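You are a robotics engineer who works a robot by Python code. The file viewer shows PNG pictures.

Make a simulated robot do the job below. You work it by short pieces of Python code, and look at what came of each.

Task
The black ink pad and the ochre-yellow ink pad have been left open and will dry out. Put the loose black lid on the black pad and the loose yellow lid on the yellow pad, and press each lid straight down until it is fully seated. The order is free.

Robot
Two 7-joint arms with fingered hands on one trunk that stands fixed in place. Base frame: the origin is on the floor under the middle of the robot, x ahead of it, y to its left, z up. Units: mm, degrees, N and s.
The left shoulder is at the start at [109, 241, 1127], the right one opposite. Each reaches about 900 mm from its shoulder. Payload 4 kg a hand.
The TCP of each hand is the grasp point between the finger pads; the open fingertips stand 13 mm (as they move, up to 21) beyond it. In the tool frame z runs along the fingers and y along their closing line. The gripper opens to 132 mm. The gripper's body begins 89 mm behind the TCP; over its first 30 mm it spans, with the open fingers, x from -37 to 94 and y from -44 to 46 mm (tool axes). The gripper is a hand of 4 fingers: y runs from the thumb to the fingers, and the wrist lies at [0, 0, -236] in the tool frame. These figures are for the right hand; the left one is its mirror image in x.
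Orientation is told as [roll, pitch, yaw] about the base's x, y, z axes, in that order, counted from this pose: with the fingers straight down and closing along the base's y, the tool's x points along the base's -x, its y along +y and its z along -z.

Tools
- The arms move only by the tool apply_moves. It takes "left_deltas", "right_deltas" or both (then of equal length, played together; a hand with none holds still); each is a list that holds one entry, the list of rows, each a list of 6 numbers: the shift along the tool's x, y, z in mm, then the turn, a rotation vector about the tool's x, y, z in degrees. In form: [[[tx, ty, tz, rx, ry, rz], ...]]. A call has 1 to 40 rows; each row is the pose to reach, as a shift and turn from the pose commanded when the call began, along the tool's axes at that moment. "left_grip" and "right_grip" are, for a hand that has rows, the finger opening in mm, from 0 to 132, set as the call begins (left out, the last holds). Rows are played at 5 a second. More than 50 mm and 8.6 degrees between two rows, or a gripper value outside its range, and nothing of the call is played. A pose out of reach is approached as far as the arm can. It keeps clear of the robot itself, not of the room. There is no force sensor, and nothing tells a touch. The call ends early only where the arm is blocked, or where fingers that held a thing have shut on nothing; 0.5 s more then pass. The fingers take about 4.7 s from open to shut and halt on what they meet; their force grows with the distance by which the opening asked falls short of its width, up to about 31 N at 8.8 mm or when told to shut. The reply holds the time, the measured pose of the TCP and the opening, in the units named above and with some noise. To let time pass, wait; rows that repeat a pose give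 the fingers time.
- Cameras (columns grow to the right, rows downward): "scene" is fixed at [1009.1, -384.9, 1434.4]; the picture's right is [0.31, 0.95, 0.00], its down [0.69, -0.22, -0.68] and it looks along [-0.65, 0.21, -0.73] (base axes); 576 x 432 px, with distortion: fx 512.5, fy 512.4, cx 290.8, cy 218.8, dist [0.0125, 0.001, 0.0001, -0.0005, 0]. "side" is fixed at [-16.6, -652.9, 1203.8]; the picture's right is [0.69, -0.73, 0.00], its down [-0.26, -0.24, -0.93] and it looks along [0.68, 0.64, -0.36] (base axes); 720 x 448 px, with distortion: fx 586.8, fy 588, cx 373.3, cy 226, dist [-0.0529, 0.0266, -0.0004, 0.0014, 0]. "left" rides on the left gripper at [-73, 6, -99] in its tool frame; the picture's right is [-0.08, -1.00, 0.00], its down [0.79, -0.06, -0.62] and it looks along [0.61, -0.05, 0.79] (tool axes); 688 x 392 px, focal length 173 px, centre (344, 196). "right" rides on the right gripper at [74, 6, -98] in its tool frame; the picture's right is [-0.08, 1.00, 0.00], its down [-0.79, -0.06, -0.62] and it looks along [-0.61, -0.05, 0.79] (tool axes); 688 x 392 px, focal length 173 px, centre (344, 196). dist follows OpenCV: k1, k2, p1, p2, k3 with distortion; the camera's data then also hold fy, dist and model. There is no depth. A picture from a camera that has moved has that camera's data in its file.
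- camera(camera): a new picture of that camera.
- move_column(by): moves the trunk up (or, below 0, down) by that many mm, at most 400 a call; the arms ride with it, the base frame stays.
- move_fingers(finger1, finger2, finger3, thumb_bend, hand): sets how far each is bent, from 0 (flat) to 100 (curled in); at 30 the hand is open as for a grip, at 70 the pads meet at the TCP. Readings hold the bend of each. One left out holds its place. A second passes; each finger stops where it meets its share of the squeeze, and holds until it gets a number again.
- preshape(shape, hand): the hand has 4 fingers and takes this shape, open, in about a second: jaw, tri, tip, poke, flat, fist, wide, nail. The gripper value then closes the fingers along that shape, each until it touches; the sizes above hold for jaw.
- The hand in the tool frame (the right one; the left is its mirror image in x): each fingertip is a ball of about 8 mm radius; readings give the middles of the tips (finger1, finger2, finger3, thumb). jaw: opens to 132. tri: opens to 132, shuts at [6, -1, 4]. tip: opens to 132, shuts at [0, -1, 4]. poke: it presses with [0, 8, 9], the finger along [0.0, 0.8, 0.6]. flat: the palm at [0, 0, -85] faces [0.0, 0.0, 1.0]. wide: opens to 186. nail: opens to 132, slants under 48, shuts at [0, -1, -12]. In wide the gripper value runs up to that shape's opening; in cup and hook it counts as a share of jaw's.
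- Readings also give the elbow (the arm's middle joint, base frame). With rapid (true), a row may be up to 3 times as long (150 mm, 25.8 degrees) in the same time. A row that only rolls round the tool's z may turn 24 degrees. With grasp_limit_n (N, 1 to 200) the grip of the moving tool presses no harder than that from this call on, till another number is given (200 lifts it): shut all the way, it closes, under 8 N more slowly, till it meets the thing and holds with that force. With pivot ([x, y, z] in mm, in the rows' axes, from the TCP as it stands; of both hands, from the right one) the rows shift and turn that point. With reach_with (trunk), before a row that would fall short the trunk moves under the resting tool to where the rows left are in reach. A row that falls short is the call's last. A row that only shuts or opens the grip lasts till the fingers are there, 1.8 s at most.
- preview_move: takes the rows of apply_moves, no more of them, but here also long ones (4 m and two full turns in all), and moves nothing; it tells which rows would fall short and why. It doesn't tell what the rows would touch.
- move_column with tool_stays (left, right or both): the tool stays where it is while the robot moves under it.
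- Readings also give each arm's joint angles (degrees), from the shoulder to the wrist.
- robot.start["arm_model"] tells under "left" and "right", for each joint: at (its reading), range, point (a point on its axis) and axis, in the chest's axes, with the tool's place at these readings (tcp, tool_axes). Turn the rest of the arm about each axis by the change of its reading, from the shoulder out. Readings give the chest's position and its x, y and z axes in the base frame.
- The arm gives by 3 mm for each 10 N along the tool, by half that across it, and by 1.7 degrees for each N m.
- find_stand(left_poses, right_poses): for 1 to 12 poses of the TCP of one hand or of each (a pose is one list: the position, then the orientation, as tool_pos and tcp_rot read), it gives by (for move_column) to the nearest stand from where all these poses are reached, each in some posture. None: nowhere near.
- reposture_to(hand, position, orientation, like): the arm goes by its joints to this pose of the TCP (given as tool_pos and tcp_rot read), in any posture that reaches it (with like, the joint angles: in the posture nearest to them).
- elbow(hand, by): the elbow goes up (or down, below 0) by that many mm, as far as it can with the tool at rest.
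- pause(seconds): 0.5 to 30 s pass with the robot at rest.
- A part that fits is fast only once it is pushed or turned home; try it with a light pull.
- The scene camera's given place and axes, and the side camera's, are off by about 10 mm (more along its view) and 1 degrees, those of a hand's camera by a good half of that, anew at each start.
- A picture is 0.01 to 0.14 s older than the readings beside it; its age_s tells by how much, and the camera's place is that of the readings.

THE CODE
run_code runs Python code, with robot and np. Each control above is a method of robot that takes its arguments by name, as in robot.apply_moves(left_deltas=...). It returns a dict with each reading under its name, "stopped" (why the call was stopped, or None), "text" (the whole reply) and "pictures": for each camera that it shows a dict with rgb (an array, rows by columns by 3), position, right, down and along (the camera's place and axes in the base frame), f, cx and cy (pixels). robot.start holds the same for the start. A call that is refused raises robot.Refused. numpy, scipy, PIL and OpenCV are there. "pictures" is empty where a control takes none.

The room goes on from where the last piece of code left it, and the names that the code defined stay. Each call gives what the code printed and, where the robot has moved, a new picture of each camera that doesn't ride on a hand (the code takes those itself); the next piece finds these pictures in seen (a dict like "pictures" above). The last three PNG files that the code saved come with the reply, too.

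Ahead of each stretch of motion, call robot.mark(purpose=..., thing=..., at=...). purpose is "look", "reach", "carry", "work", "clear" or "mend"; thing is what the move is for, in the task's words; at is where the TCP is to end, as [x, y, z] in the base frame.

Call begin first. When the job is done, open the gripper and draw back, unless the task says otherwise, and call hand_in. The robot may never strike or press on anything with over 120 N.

Request:
begin()

```text
The code runs in /workdir/runs/start0.
t: 0.0
left_tool_pos: [495.3, 43.7, 1036.2]
left_tcp_rot: [0.0, 0.0, 0.0]
left_width: 131.8
left_shape: jaw
left_bend: [30.0, 30.0, 30.0, 30.0]
left_fingertips: [[-22.8, 73.8, 5.3], [0.2, 73.7, 4.2], [22.7, 74.1, 4.3], [0.4, -76.4, 4.1]]
left_joint angles: [141.4, 20.5, 69.1, 103.3, 123.9, 77.9, -17.6]
left_elbow: [377.2, 333.5, 1322.2]
right_tool_pos: [477.9, -457.9, 979.5]
right_tcp_rot: [-0.1, -0.2, -0.2]
right_width: 131.8
right_shape: jaw
right_bend: [30.0, 30.0, 30.0, 30.0]
right_fingertips: [[22.3, 73.6, 4.5], [0.0, 73.5, 4.0], [-23.9, 73.9, 5.0], [0.1, -74.5, 4.2]]
right_joint angles: [169.6, 13.7, -27.3, 108.1, -0.9, -44.7, -119.5]
right_elbow: [262.2, -336.5, 1421.4]
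trunk travel left (down, up): [-142.0, 209.0]
chest position: [88.4, 0.6, 1131.9]
chest axes: [[0.9737, -0.0002, -0.2277], [0.0002, 1.0, 0.0], [0.2277, 0.0, 0.9737]]
at 0 s; pictures: scene, side
```

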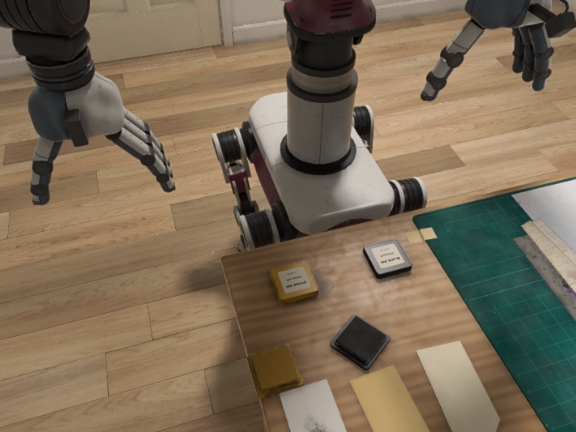

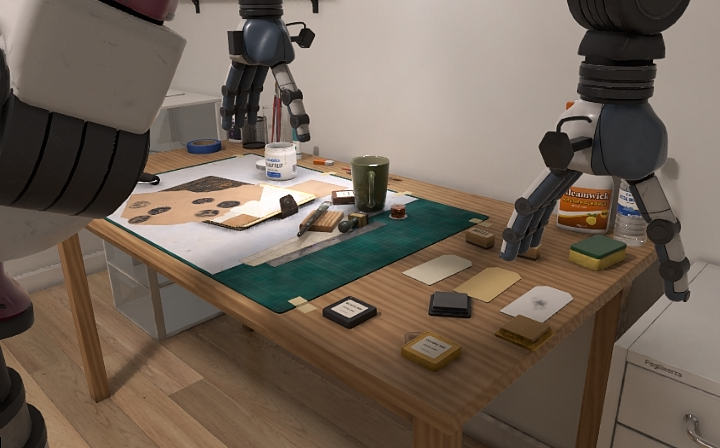

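```python
import cv2, json
from PIL import Image
print({k:v for k,v in robot.start.items() if k not in('pictures','text')})
P={}
for c in ['scene','side','left','right']:
    r=robot.camera(camera=c)
    P[c]=r['pictures'][c]
    print(c,{k:v for k,v in P[c].items() if k!='rgb'})
def crop(img,box,s,name):
    im=Image.fromarray(img).crop(box)
    im=im.resize((im.width*s,im.height*s),Image.BICUBIC); im.save(name)
crop(P['scene']['rgb'],(220,210,450,420),5,'a.png')
crop(P['side']['rgb'],(300,260,580,400),5,'b.png')
crop(P['right']['rgb'],(0,0,688,392),2,'c.png')
```

```text
{'stopped': None, 't': 0.0, 'left_tool_pos': [495.3, 43.7, 1036.2], 'left_tcp_rot': [0.0, 0.0, 0.0], 'left_width': 131.8, 'left_shape': 'jaw', 'left_bend': [30.0, 30.0, 30.0, 30.0], 'left_fingertips': [[-22.8, 73.8, 5.3], [0.2, 73.7, 4.2], [22.7, 74.1, 4.3], [0.4, -76.4, 4.1]], 'left_joint angles': [141.4, 20.5, 69.1, 103.3, 123.9, 77.9, -17.6], 'left_elbow': [377.2, 333.5, 1322.2], 'right_tool_pos': [477.9, -457.9, 979.5], 'right_tcp_rot': [-0.1, -0.2, -0.2], 'right_width': 131.8, 'right_shape': 'jaw', 'right_bend': [30.0, 30.0, 30.0, 30.0], 'right_fingertips': [[22.3, 73.6, 4.5], [0.0, 73.5, 4.0], [-23.9, 73.9, 5.0], [0.1, -74.5, 4.2]], 'right_joint angles': [169.6, 13.7, -27.3, 108.1, -0.9, -44.7, -119.5], 'right_elbow': [262.2, -336.5, 1421.4], 'trunk travel left (down, up)': [-142.0, 209.0], 'chest position': [88.4, 0.6, 1131.9], 'chest axes': [[0.9737, -0.0002, -0.2277], [0.0002, 1.0, 0.0], [0.2277, 0.0, 0.9737]], 'arm_model': {'left': {'at': [141.42, 20.5, 69.07, 103.32, 123.94, 77.9, -17.56], 'range': [[-66.0, 170.0], [-23.0, 147.0], [-147.0, 147.0], [2.0, 144.0], [-164.0, 164.0], [-115.0, 115.0], [-172.0, 172.0]], 'point': [[20.0, 170.2, 0.0], [20.0, 241.2, 0.0], [80.2, 277.2, 75.4], [235.2,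 334.8, 252.3], [289.9, 244.5, 260.3], [362.2, 43.7, 230.9], [374.7, 43.7, 177.4]], 'axis': [[0.0, -1.0, 0.0], [-0.7817, 0.0, 0.6236], [-0.5841, -0.3502, -0.7322], [0.6521, 0.3346, -0.6803], [-0.3356, 0.932, 0.1367], [0.9281, 0.3023, 0.2176], [-0.2282, -0.0001, 0.9736]], 'slides': [False, False, False, False, False, False, False], 'tcp': [416.1, 43.8, 0.8], 'tool_axes': [[-0.9736, -0.0006, -0.2282], [-0.0006, 1.0, -0.0001], [0.2282, 0.0001, -0.9736]]}, 'right': {'at': [169.6, 13.69, -27.28, 108.14, -0.89, -44.7, -119.48], 'range': [[-66.0, 170.0], [-23.0, 147.0], [-147.0, 147.0], [2.0, 144.0], [-164.0, 164.0], [-115.0, 115.0], [-172.0, 172.0]], 'point': [[20.0, -170.2, 0.0], [20.0, -241.2, 0.0], [38.1, -265.6, 98.4], [106.2, -336.0, 319.8], [196.2, -382.5, 289.0], [359.4, -457.7, 170.2], [371.9, -457.9, 116.7]], 'axis': [[0.0, -1.0, 0.0], [0.9836, 0.0, -0.1806], [0.1755, -0.2367, 0.9556], [0.4888, 0.8635, 0.1241], [0.7575, -0.3495, -0.5515], [-0.482, -0.8691, -0.1114], [0.2287, -0.002, -0.9735]], 'slides': [False, False, False, False, False, False, False], 'tcp': [413.4, -458.2, -59.9], 'tool_axes': [[-0.9735, 0.0029, -0.2287], [0.0033, 1.0, -0.0013], [0.2287, -0.002, -0.9735]]}}}
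scene {'position': array([1009.1, -384.9, 1434.4]), 'right': array([0.3052, 0.9523, 0.    ]), 'down': array([ 0.6947, -0.2227, -0.6839]), 'along': array([-0.6513,  0.2088, -0.7296]), 'f': 512.5, 'cx': 290.8, 'cy': 218.8, 'fy': 512.4, 'dist': array([ 0.0125,  0.001 ,  0.0001, -0.0005,  0.    ]), 'model': 'radial', 'age_s': 0.078}
side {'position': array([ -16.6, -652.9, 1203.8]), 'right': array([ 0.6871, -0.7266,  0.    ]), 'down': array([-0.2583, -0.2443, -0.9347]), 'along': array([ 0.6791,  0.6422, -0.3555]), 'f': 586.8, 'cx': 373.3, 'cy': 226.0, 'fy': 588.0, 'dist': array([-0.0529,  0.0266, -0.0004,  0.0014,  0.    ]), 'model': 'radial', 'age_s': 0.072}
left {'position': array([ 567.1,   51. , 1137. ]), 'right': array([ 0.0758, -0.9972,  0.    ]), 'down': array([-0.7858, -0.0596,  0.6156]), 'along': array([-0.6138, -0.0467, -0.7881]), 'f': 172.8, 'cx': 344.0, 'cy': 196.0, 'age_s': 0.017}
right {'position': array([ 403.8, -451.8, 1077.7]), 'right': array([ 0.0802,  0.9967, -0.0015]), 'down': array([ 0.7851, -0.0623,  0.6162]), 'along': array([ 0.6142, -0.0507, -0.7876]), 'f': 172.8, 'cx': 344.0, 'cy': 196.0, 'age_s': 0.04}
at 0 s; pictures: a.png, b.png, c.png
```

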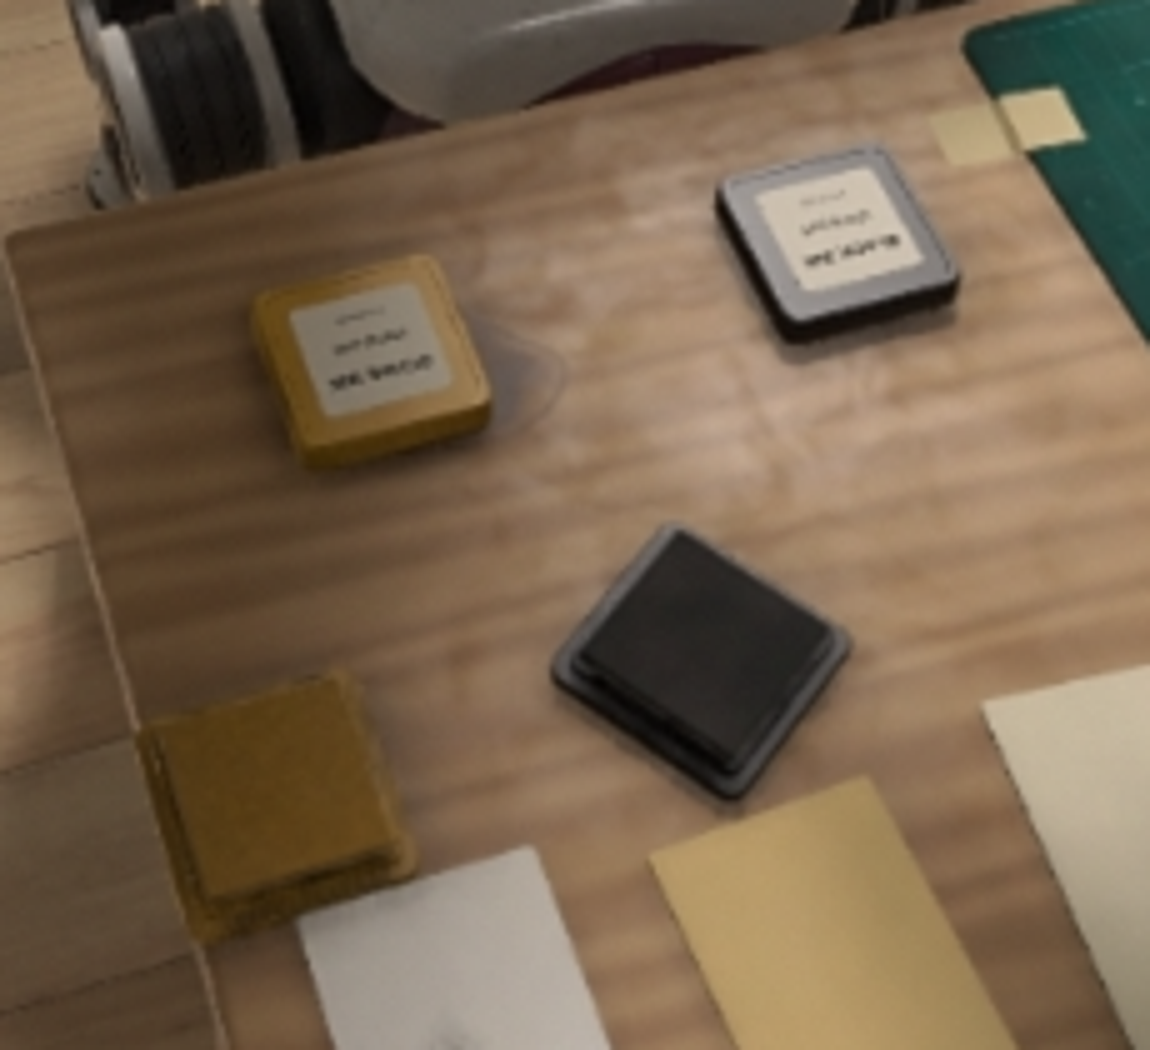

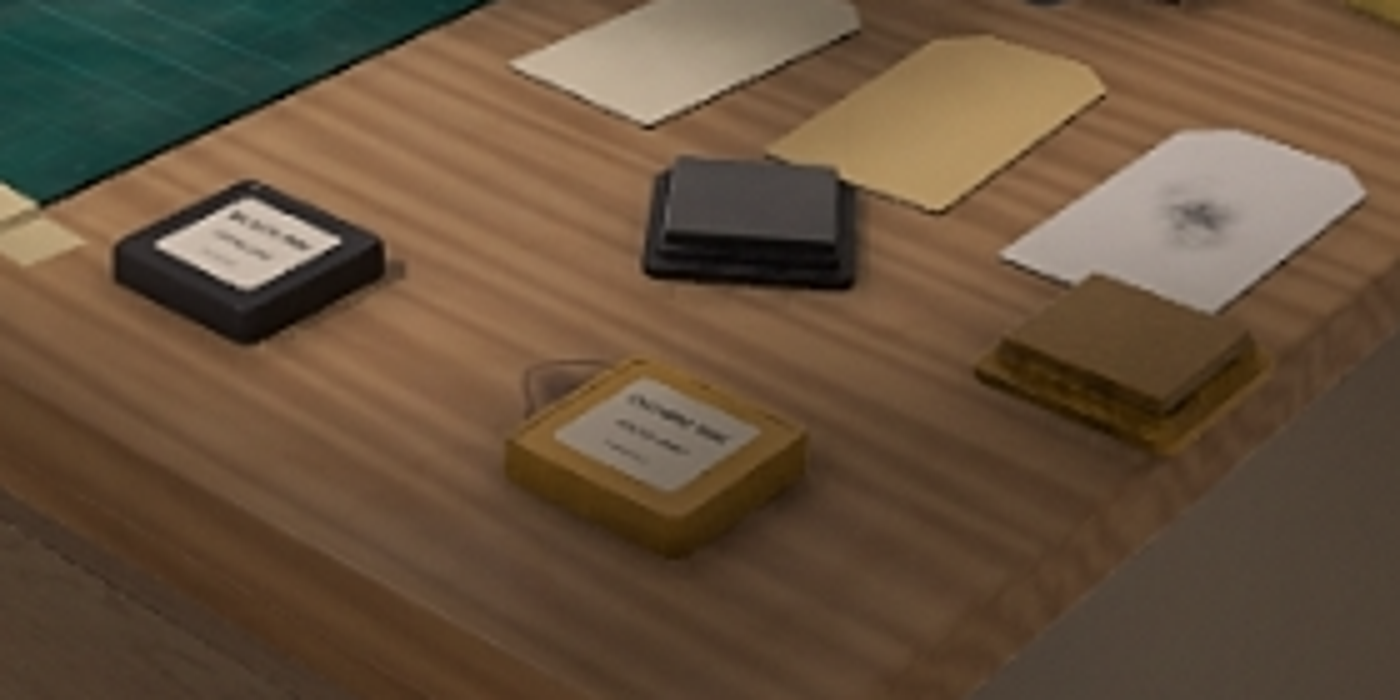

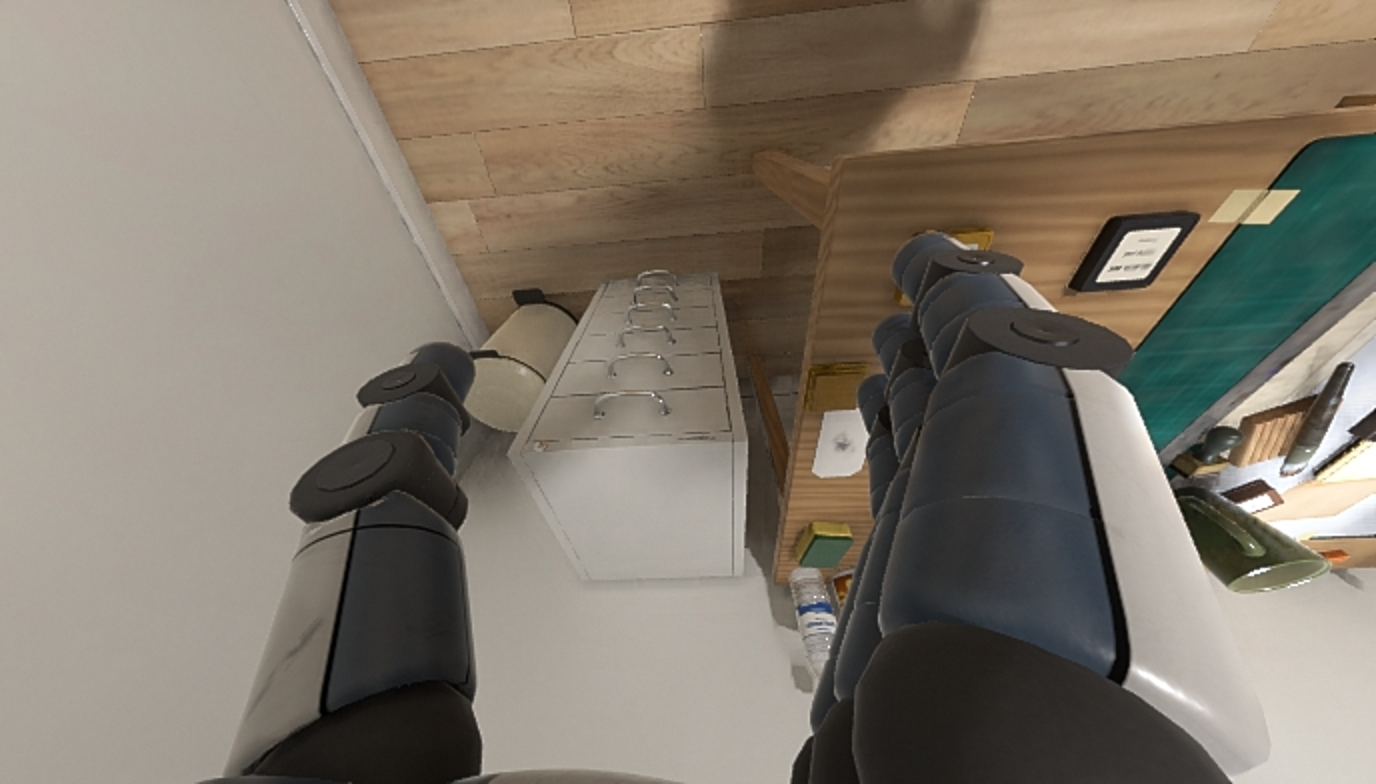

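```python
def avg(c,n=8):
    ims=[]
    for i in range(n):
        r=robot.camera(camera=c); p=r['pictures'][c]; ims.append(p['rgb'].astype(float))
    p=dict(p); p['rgbf']=np.mean(ims,0); p['rgb']=np.clip(p['rgbf'].round(),0,255).astype(np.uint8); p['read']={k:v for k,v in r.items() if k not in('pictures','text')}
    return p
P0={c:avg(c) for c in ['scene','side','left','right']}
print(P0['right']['read'])
def crop(img,box,s,name,gamma=1.0,grid=0):
    a=(255*(np.asarray(img)/255.)**gamma).astype(np.uint8)
    im=Image.fromarray(a).crop(box)
    im=im.resize((im.width*s,im.height*s),Image.BICUBIC)
    if name: im.save(name)
    return im
crop(P0['scene']['rgb'],(210,200,450,432),5,'a.png',0.7)
crop(P0['side']['rgb'],(280,240,600,448),5,'b.png',0.7)
crop(P0['left']['rgb'],(0,0,688,392),2,'c.png')
```

```text
{'stopped': None, 'taken': ''}
at 0 s; pictures: a.png, b.png, c.png
```

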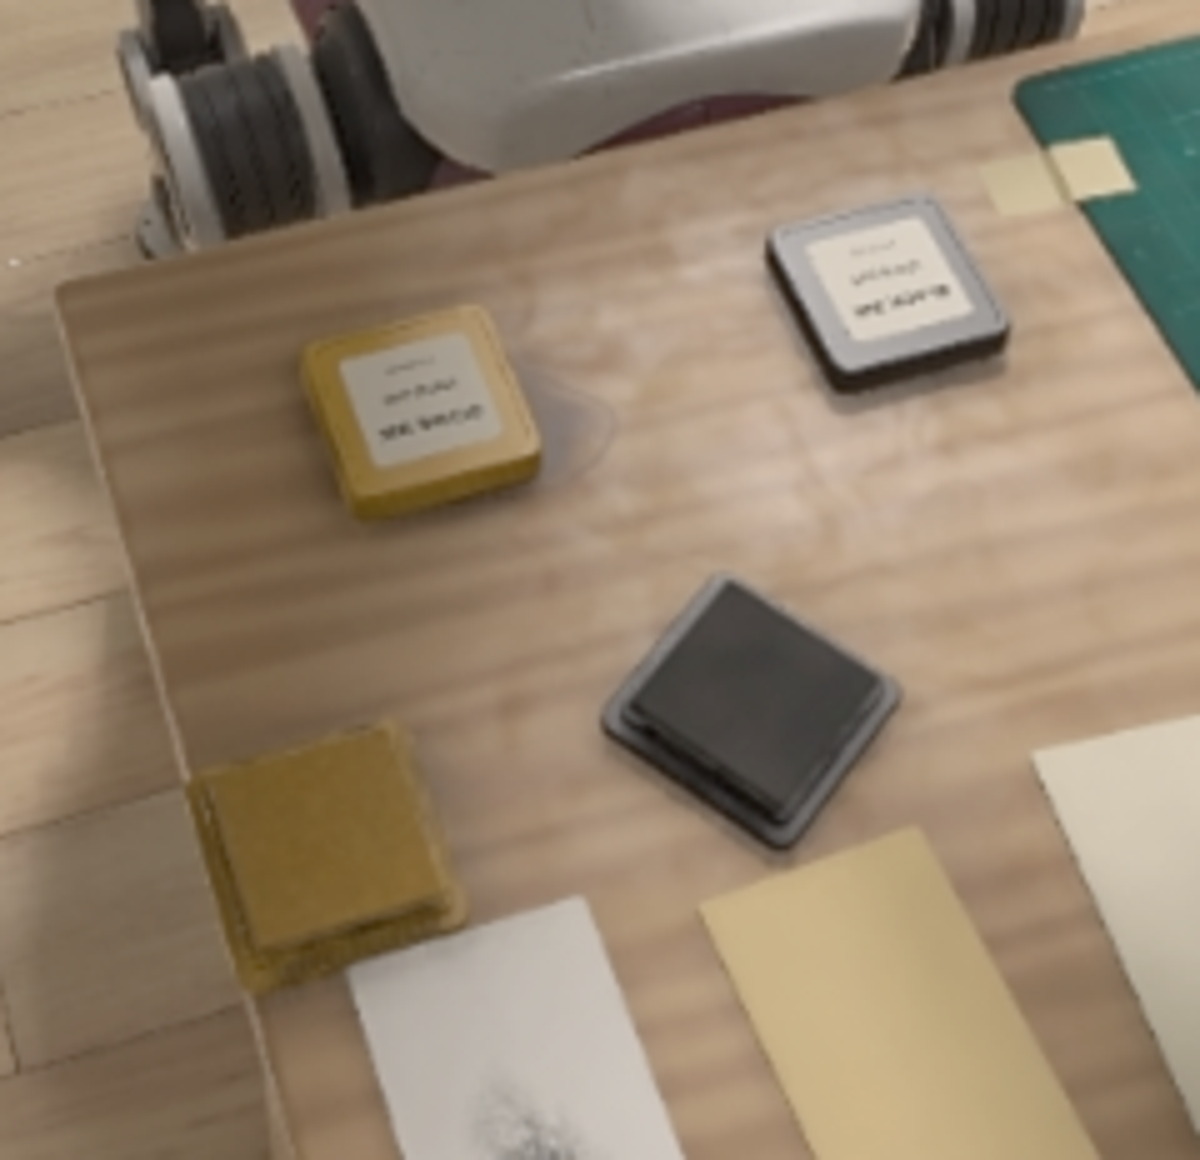

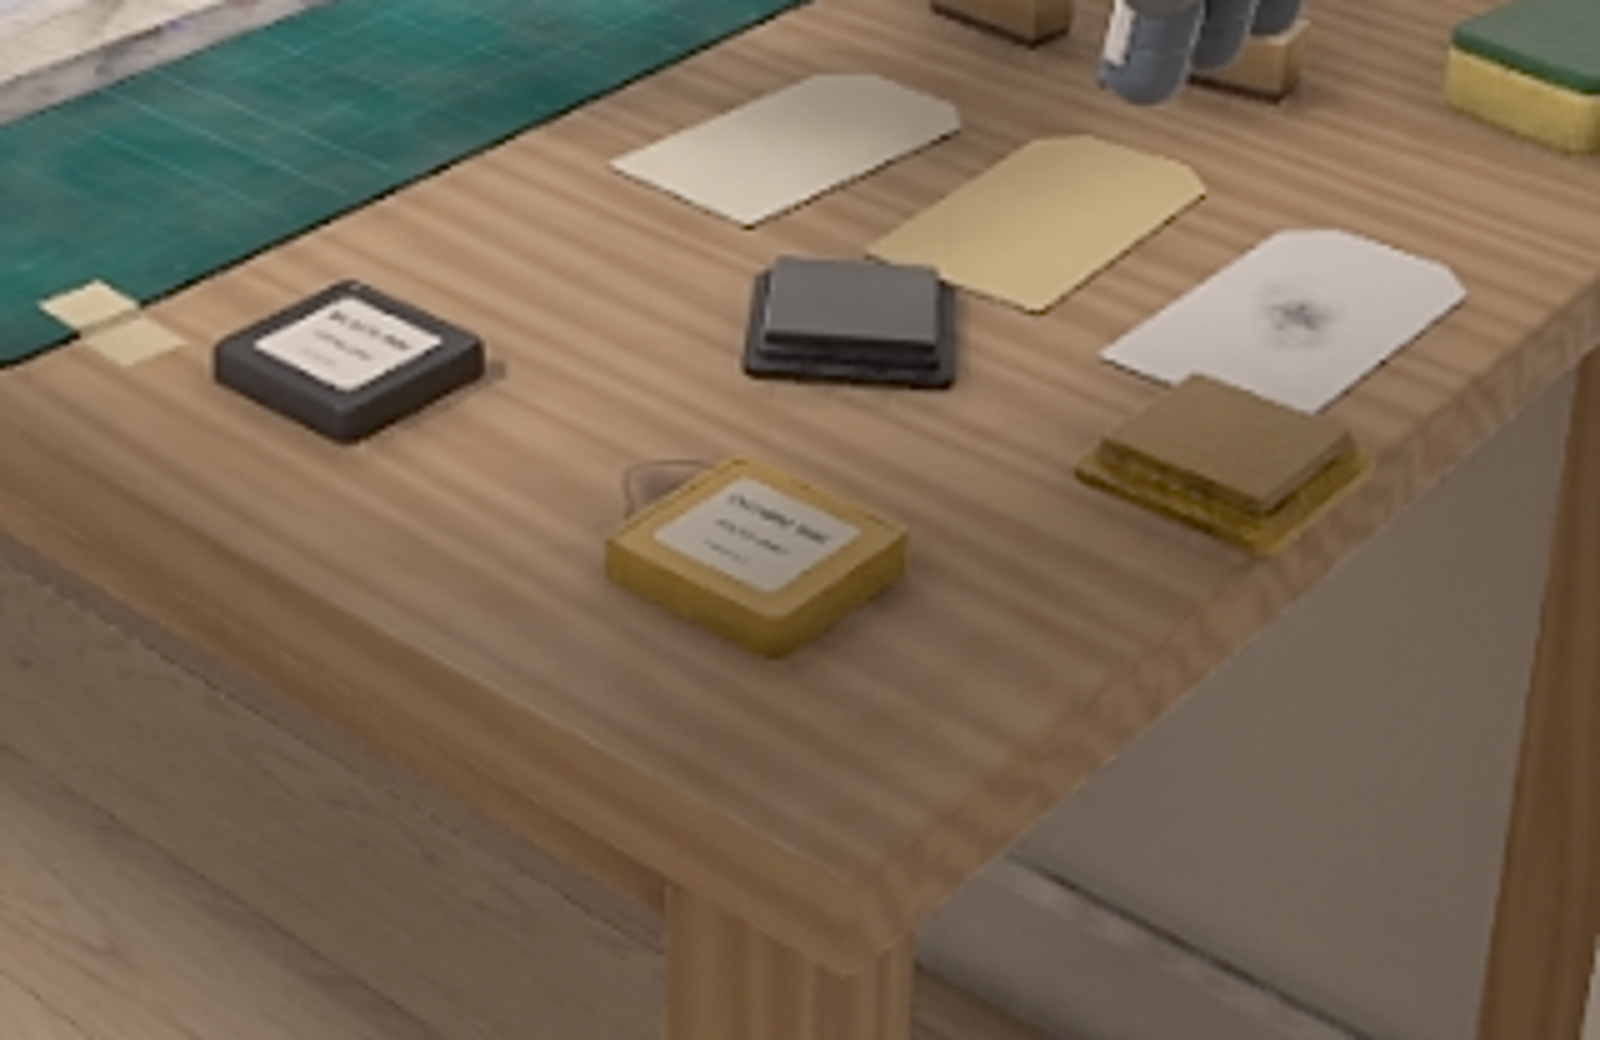

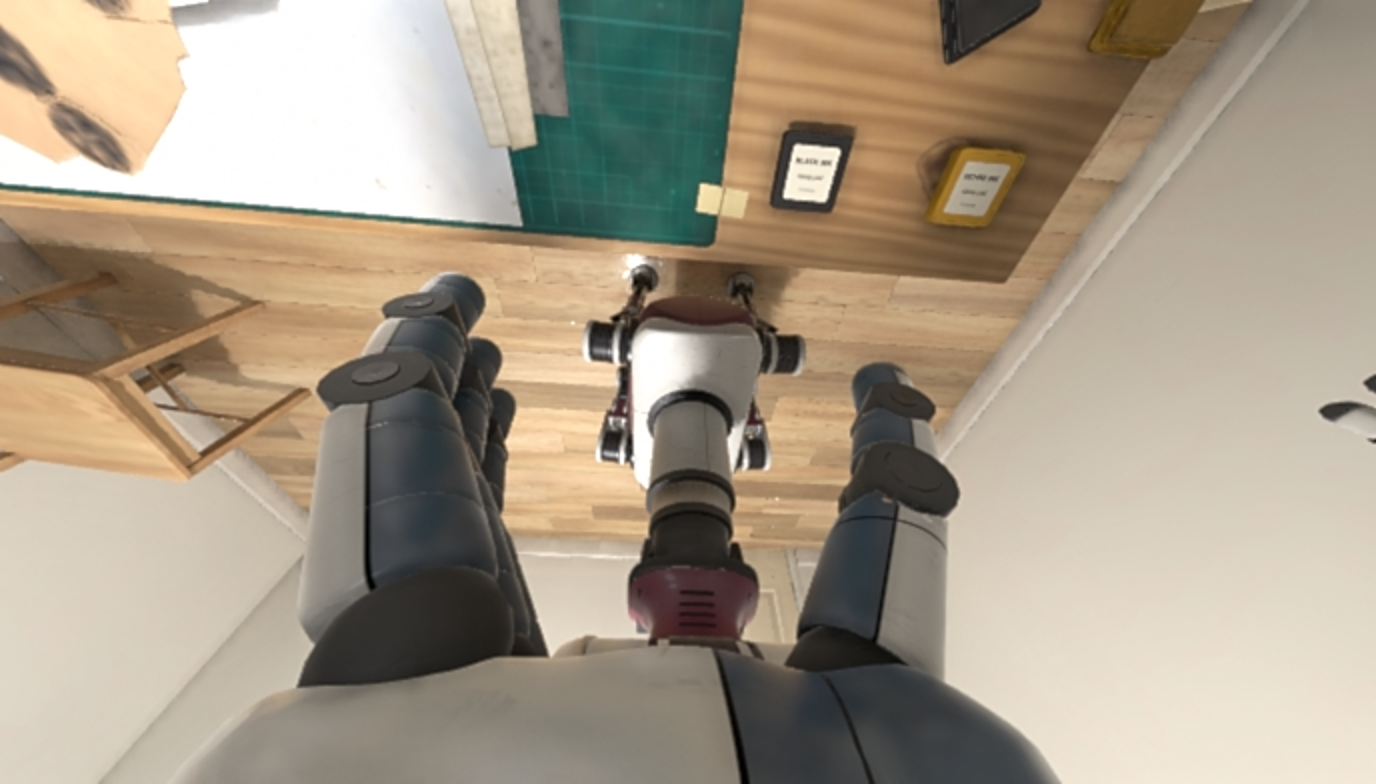

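```python
from PIL import ImageDraw
from scipy.spatial.transform import Rotation as Rot
from scipy.optimize import least_squares
def gcrop(img,box,s,gamma=0.7,step=10,pts=None,lines=None):
    a=(255*(np.clip(np.asarray(img,float),0,255)/255.)**gamma).astype(np.uint8)
    im=Image.fromarray(a).crop(box); im=im.resize((im.width*s,im.height*s),Image.BICUBIC)
    d=ImageDraw.Draw(im)
    f=lambda u,v:((u-box[0]+0.5)*s,(v-box[1]+0.5)*s)
    if step:
        for u in range((box[0]//step+1)*step,box[2],step):
            x,_=f(u,0); d.line([(x,0),(x,8)],fill=(255,255,0)); d.text((x+2,8),str(u),fill=(255,255,0))
            for v in range((box[1]//step+1)*step,box[3],step):
                x,y=f(u,v); d.ellipse([x-1,y-1,x+1,y+1],fill=(0,255,255))
        for v in range((box[1]//step+1)*step,box[3],step):
            _,y=f(0,v); d.line([(0,y),(8,y)],fill=(255,255,0)); d.text((10,y-5),str(v),fill=(255,255,0))
    if pts is not None:
        for p in pts:
            x,y=f(*p); d.line([(x-4,y),(x+4,y)],fill=(255,0,0)); d.line([(x,y-4),(x,y+4)],fill=(255,0,0))
    if lines is not None:
        for L in lines:
            col=(255,0,0)
            if isinstance(L,tuple): L,col=L
            d.line([f(*p) for p in L],fill=col)
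    return im
def proj(c,X):
    X=np.atleast_2d(X)-c['position']
    z=X@c['along']; x=X@c['right']/z; y=X@c['down']/z
    if 'dist' in c:
        k1,k2,p1,p2,k3=c['dist']; r2=x*x+y*y; k=1+k1*r2+k2*r2**2+k3*r2**3
        x,y=x*k+2*p1*x*y+p2*(r2+2*x*x), y*k+p1*(r2+2*y*y)+2*p2*x*y
    return np.stack([c['f']*x+c['cx'],c.get('fy',c['f'])*y+c['cy']],1)
def ray(c,uv):
    K=np.array([[c['f'],0,c['cx']],[0,c.get('fy',c['f']),c['cy']],[0,0,1.]])
    p=cv2.undistortPoints(np.array(uv,float).reshape(-1,1,2),K,np.array(c.get('dist',np.zeros(5)),float)).reshape(-1,2)
    d=p[:,:1]*c['right']+p[:,1:]*c['down']+c['along']
    return d/np.linalg.norm(d,axis=1,keepdims=True)
def onz(c,uv,z):
    d=ray(c,uv); return c['position']+d*((z-c['position'][2])/d[:,2:])
def tri(obs):
    A=np.zeros((3,3));b=np.zeros(3)
    for c,uv in obs:
        d=ray(c,uv)[0]; M=np.eye(3)-np.outer(d,d); A+=M;b+=M@c['position']
    X=np.linalg.solve(A,b); return X,[np.round(proj(c,X)[0]-uv,1) for c,uv in obs]
S,D,L,R=[P0[k] for k in ['scene','side','left','right']]
print(tri([(S,(210+889/5,200+279/5)),(D,(280+347/5,240+342/5)),(L,(406,86.5)),(R,(568,127))]))
print(tri([(S,(210+420/5,200+400/5)),(D,(280+758/5,240+534/5)),(L,(488,94.5))]))
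print(tri([(S,(210+1033/5,200+753/5)),(D,(280+748/5,240+227/5))]))
print(tri([(S,(210+700/5,200+905/5)),(D,(280+1037/5,240+313/5))]))
print(np.abs(P['scene']['rgb'].astype(float)-S['rgbf']).mean())
gcrop(S['rgbf'],(260,215,450,315),8).save('a.png')
gcrop(S['rgbf'],(240,305,480,415),6).save('b.png')
gcrop(D['rgbf'],(280,280,480,380),8).save('c.png')
```

```text
(array([537.37529868, -65.98544484, 760.36967399]), [array([-2.4, -0.1]), array([-5.6,  0.1]), array([-0.3,  0.9]), array([-5.1,  5.6])])
(array([ 540.27938814, -229.59841805,  760.30058833]), [array([-0.2,  1. ]), array([-3.9,  0.7]), array([ 3. , -1.2])])
(array([709.66163124, -96.62406039, 750.01291185]), [array([-1.3,  1.4]), array([-1.3, -0.9])])
(array([ 723.06413608, -206.62839537,  750.69057483]), [array([-0.6,  0.6]), array([-0.7, -0.4])])
0.6466622058256173
at 0 s; pictures: a.png, b.png, c.png
```

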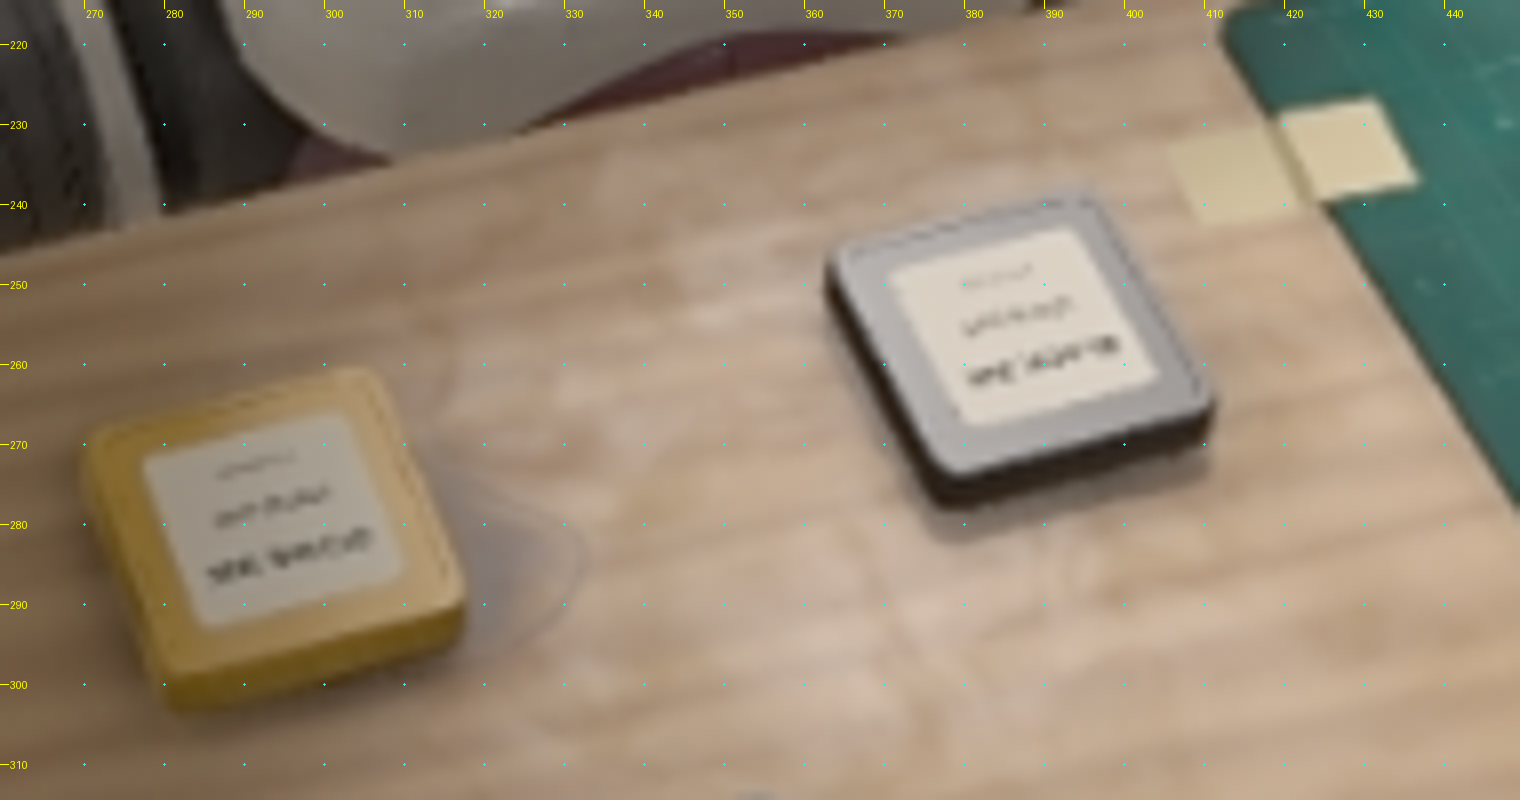

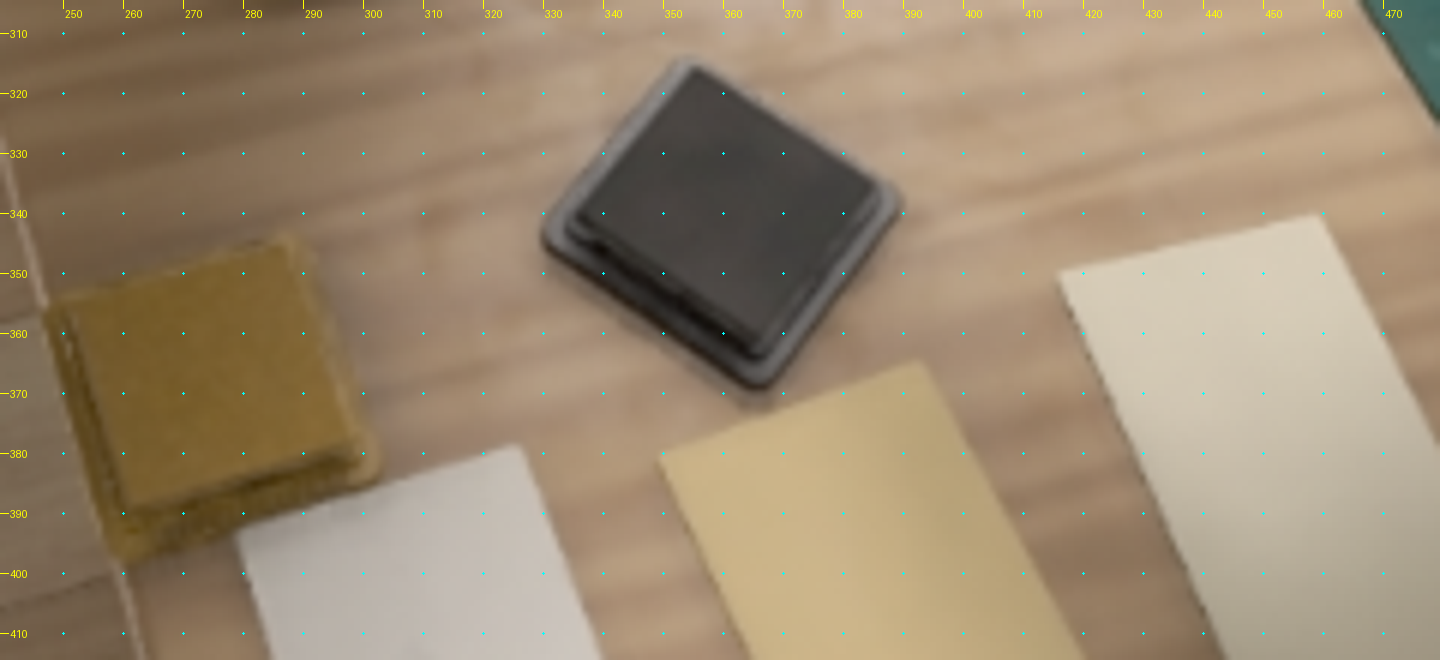

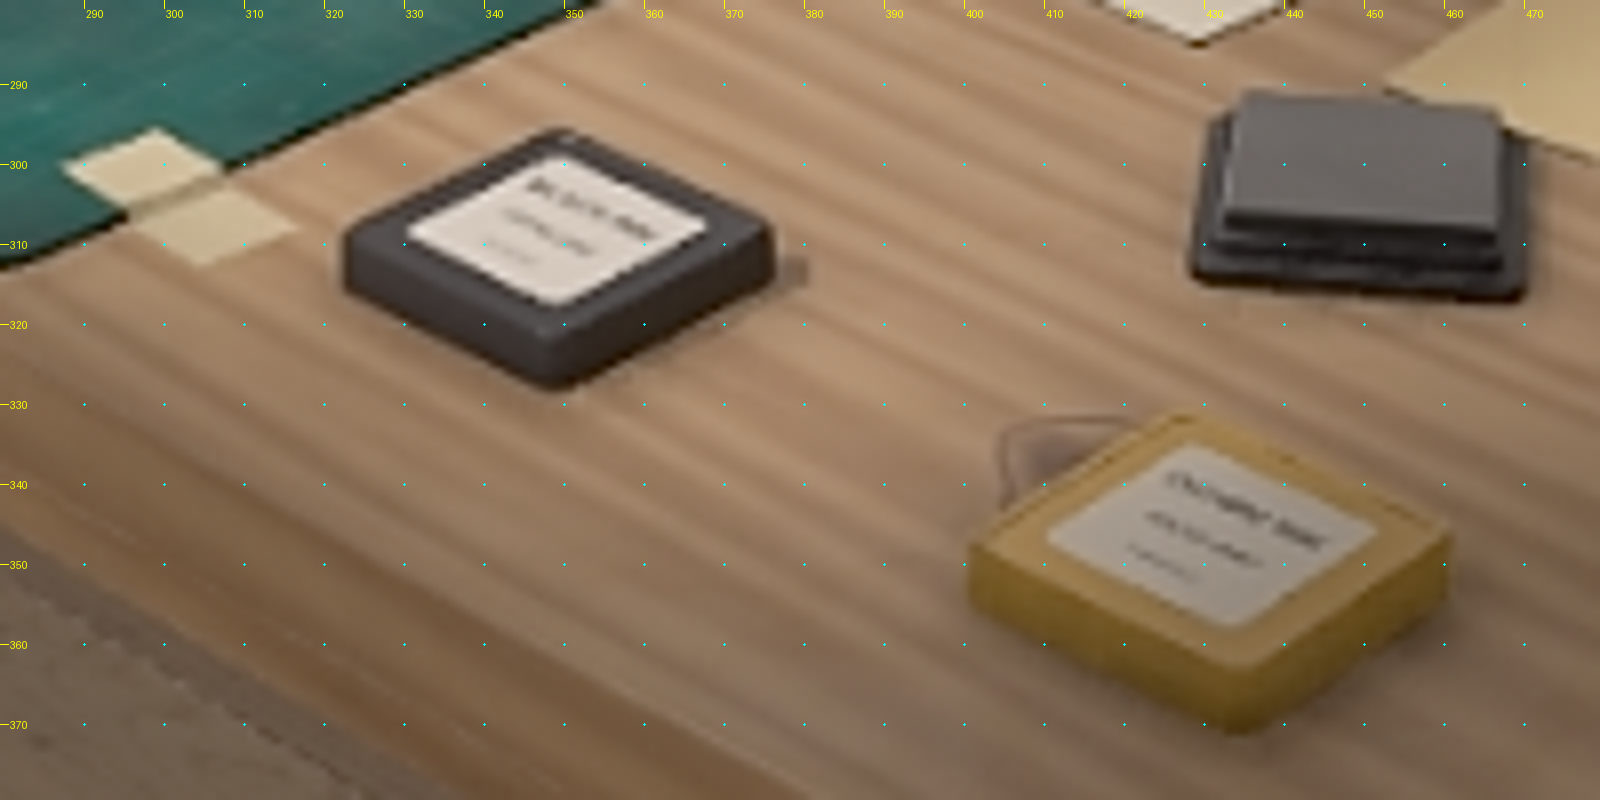

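```python
gcrop(D['rgbf'],(395,245,585,365),8).save('a.png')
gcrop(L['rgbf'],(335,0,615,150),6).save('b.png')
gcrop(R['rgbf'],(385,55,665,255),6).save('c.png')
```

```text
at 0 s; pictures: a.png, b.png, c.png
```

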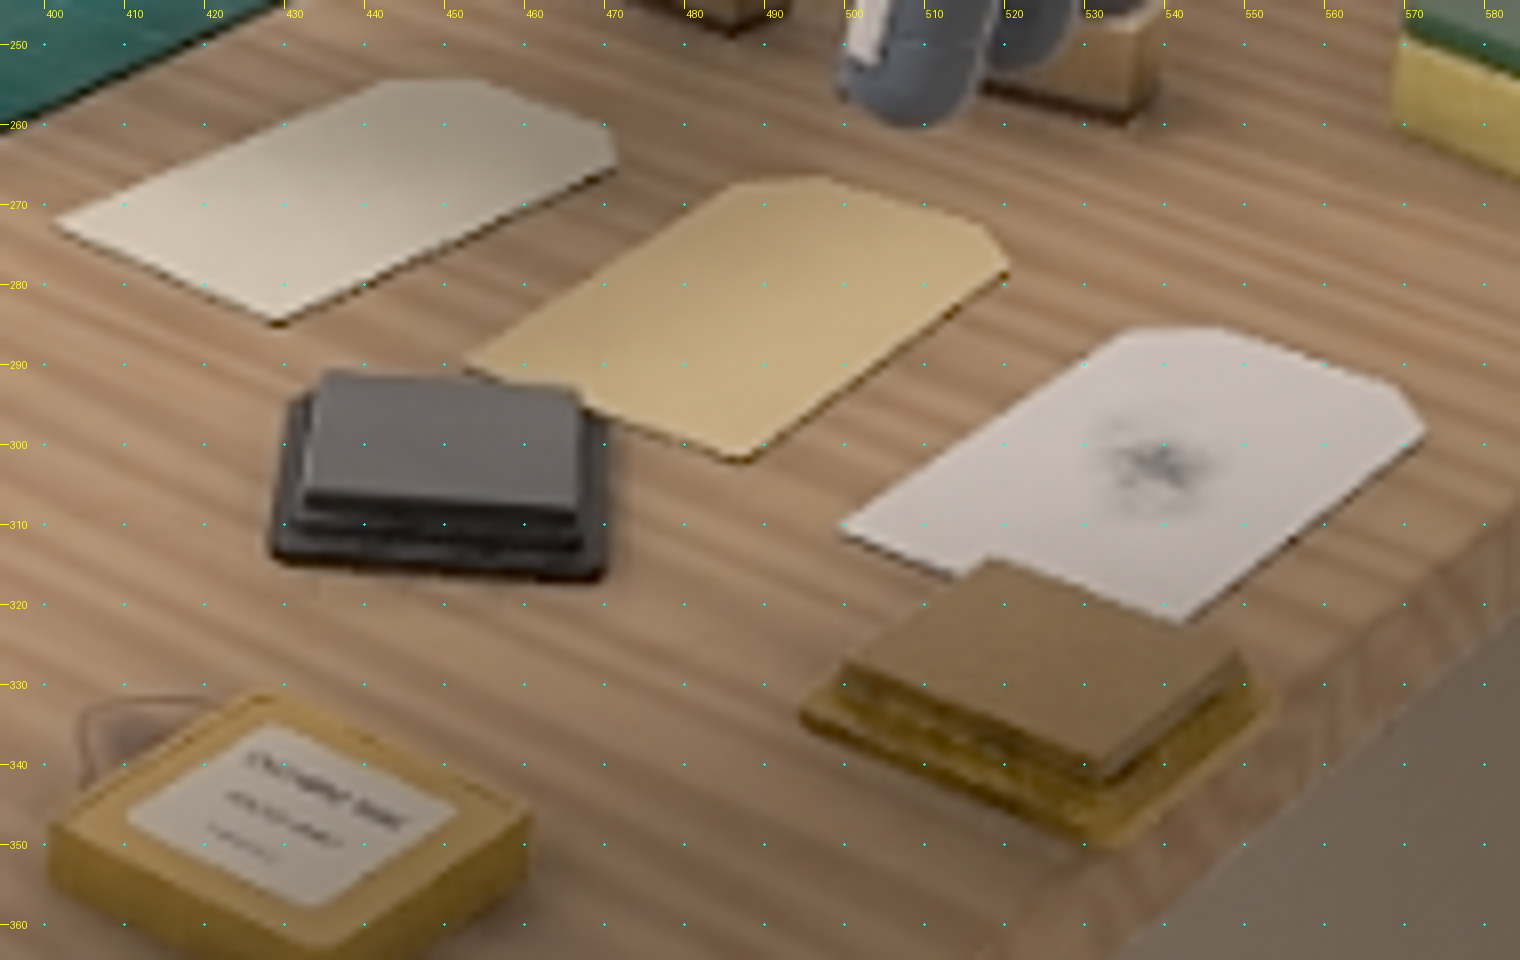

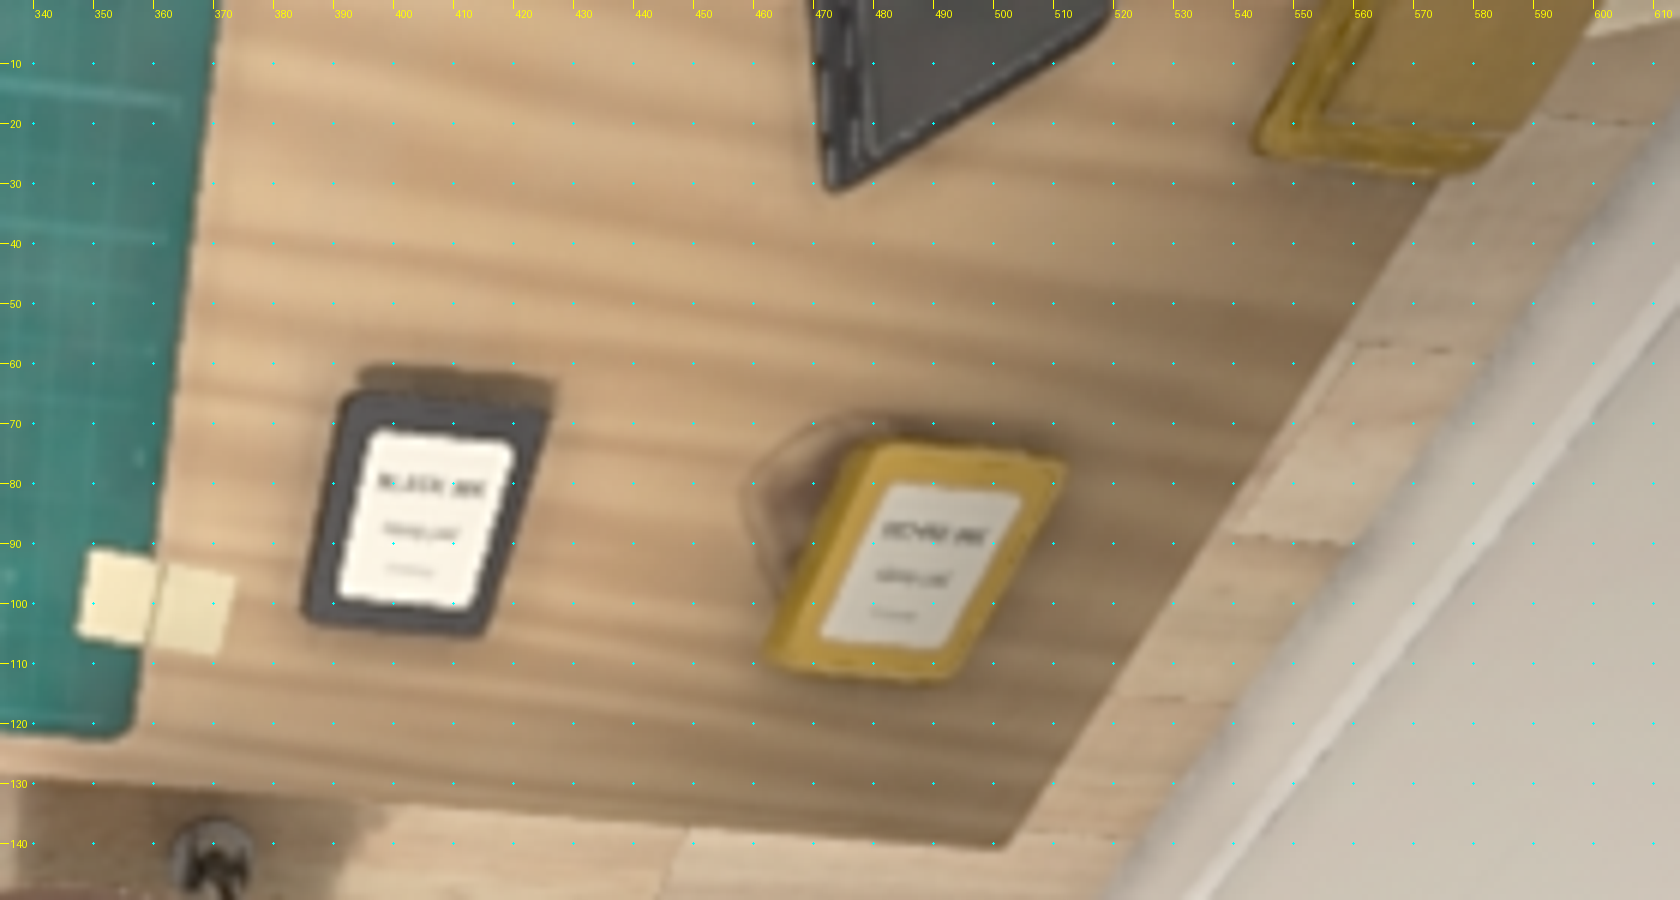

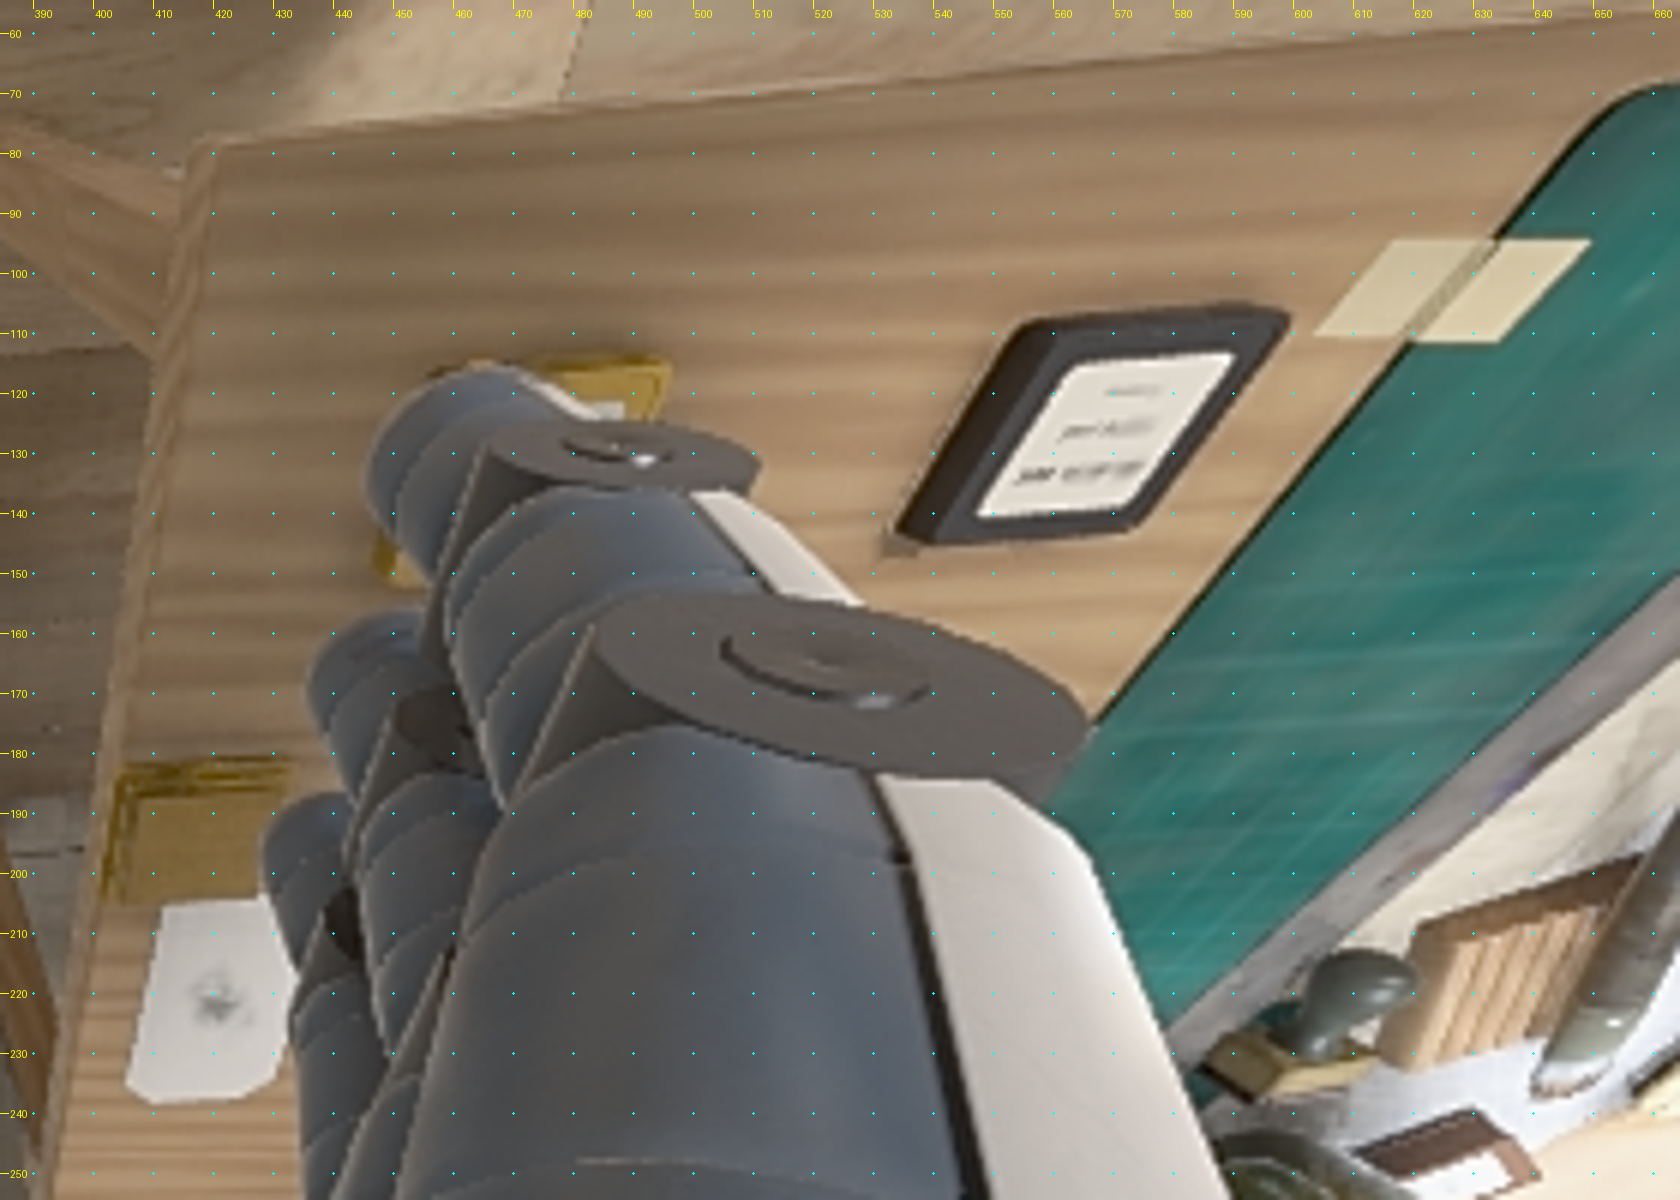

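```python
R0=np.diag([-1.,1,-1])
def rotm(rpy): return Rot.from_euler('xyz',rpy,degrees=True).as_matrix()@R0
st=robot.start
def tips(r,h): return np.array(r[h+'_tool_pos'])+np.array(r[h+'_fingertips'])@rotm(r[h+'_tcp_rot']).T
TL,TR=tips(st,'left'),tips(st,'right')
def circ(c,X,r=8):
    uv=proj(c,X)[0]; d=X-c['position']; d/=np.linalg.norm(d); a=np.cross(d,[0,0,1]);a/=np.linalg.norm(a);b=np.cross(d,a)
    t=np.linspace(0,2*np.pi,40)[:,None]
    return proj(c,X+r*(np.cos(t)*a+np.sin(t)*b))
def hcat(ims,name):
    W=sum(i.width for i in ims);H=max(i.height for i in ims); o=Image.new('RGB',(W,H));x=0
    for i in ims:o.paste(i,(x,0));x+=i.width
    if name:o.save(name)
    return o
def vcat(ims,name):
    W=max(i.width for i in ims);H=sum(i.height for i in ims); o=Image.new('RGB',(W,H));y=0
    for i in ims:o.paste(i,(0,y));y+=i.height
    if name:o.save(name)
    return o
print(proj(S,TL),proj(S,TR),proj(D,TL),proj(D,TR))
vcat([gcrop(S['rgbf'],(20,150,200,225),8,lines=[circ(S,X) for X in TR]),gcrop(S['rgbf'],(396,45,576,115),8,lines=[circ(S,X) for X in TL])],'a.png')
vcat([gcrop(D['rgbf'],(485,220,705,315),7,lines=[circ(D,X) for X in TR]),gcrop(D['rgbf'],(200,95,340,160),8,lines=[circ(D,X) for X in TL])],'b.png')
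gcrop(R['rgbf'],(150,90,550,260),4,step=20,lines=[circ(R,X) for X in TR]).save('c.png')
```

```text
[[525.60303632  92.29773181]
 [516.06452805  83.04080038]
 [507.13357022  74.98699586]
 [421.22187318 101.49743989]] [[166.75028381 167.08596766]
 [169.03276941 177.3536556 ]
 [172.18283367 189.65157257]
 [ 51.40362965 201.0039891 ]] [[251.09648438 121.08651815]
 [238.8162048  122.46718391]
 [226.2731456  124.59602458]
 [301.34219183 136.4273424 ]] [[505.18393812 252.91196098]
 [517.16598991 245.99969415]
 [528.76823688 240.22089466]
 [669.42536416 292.27903115]]
at 0 s; pictures: a.png, b.png, c.png
```

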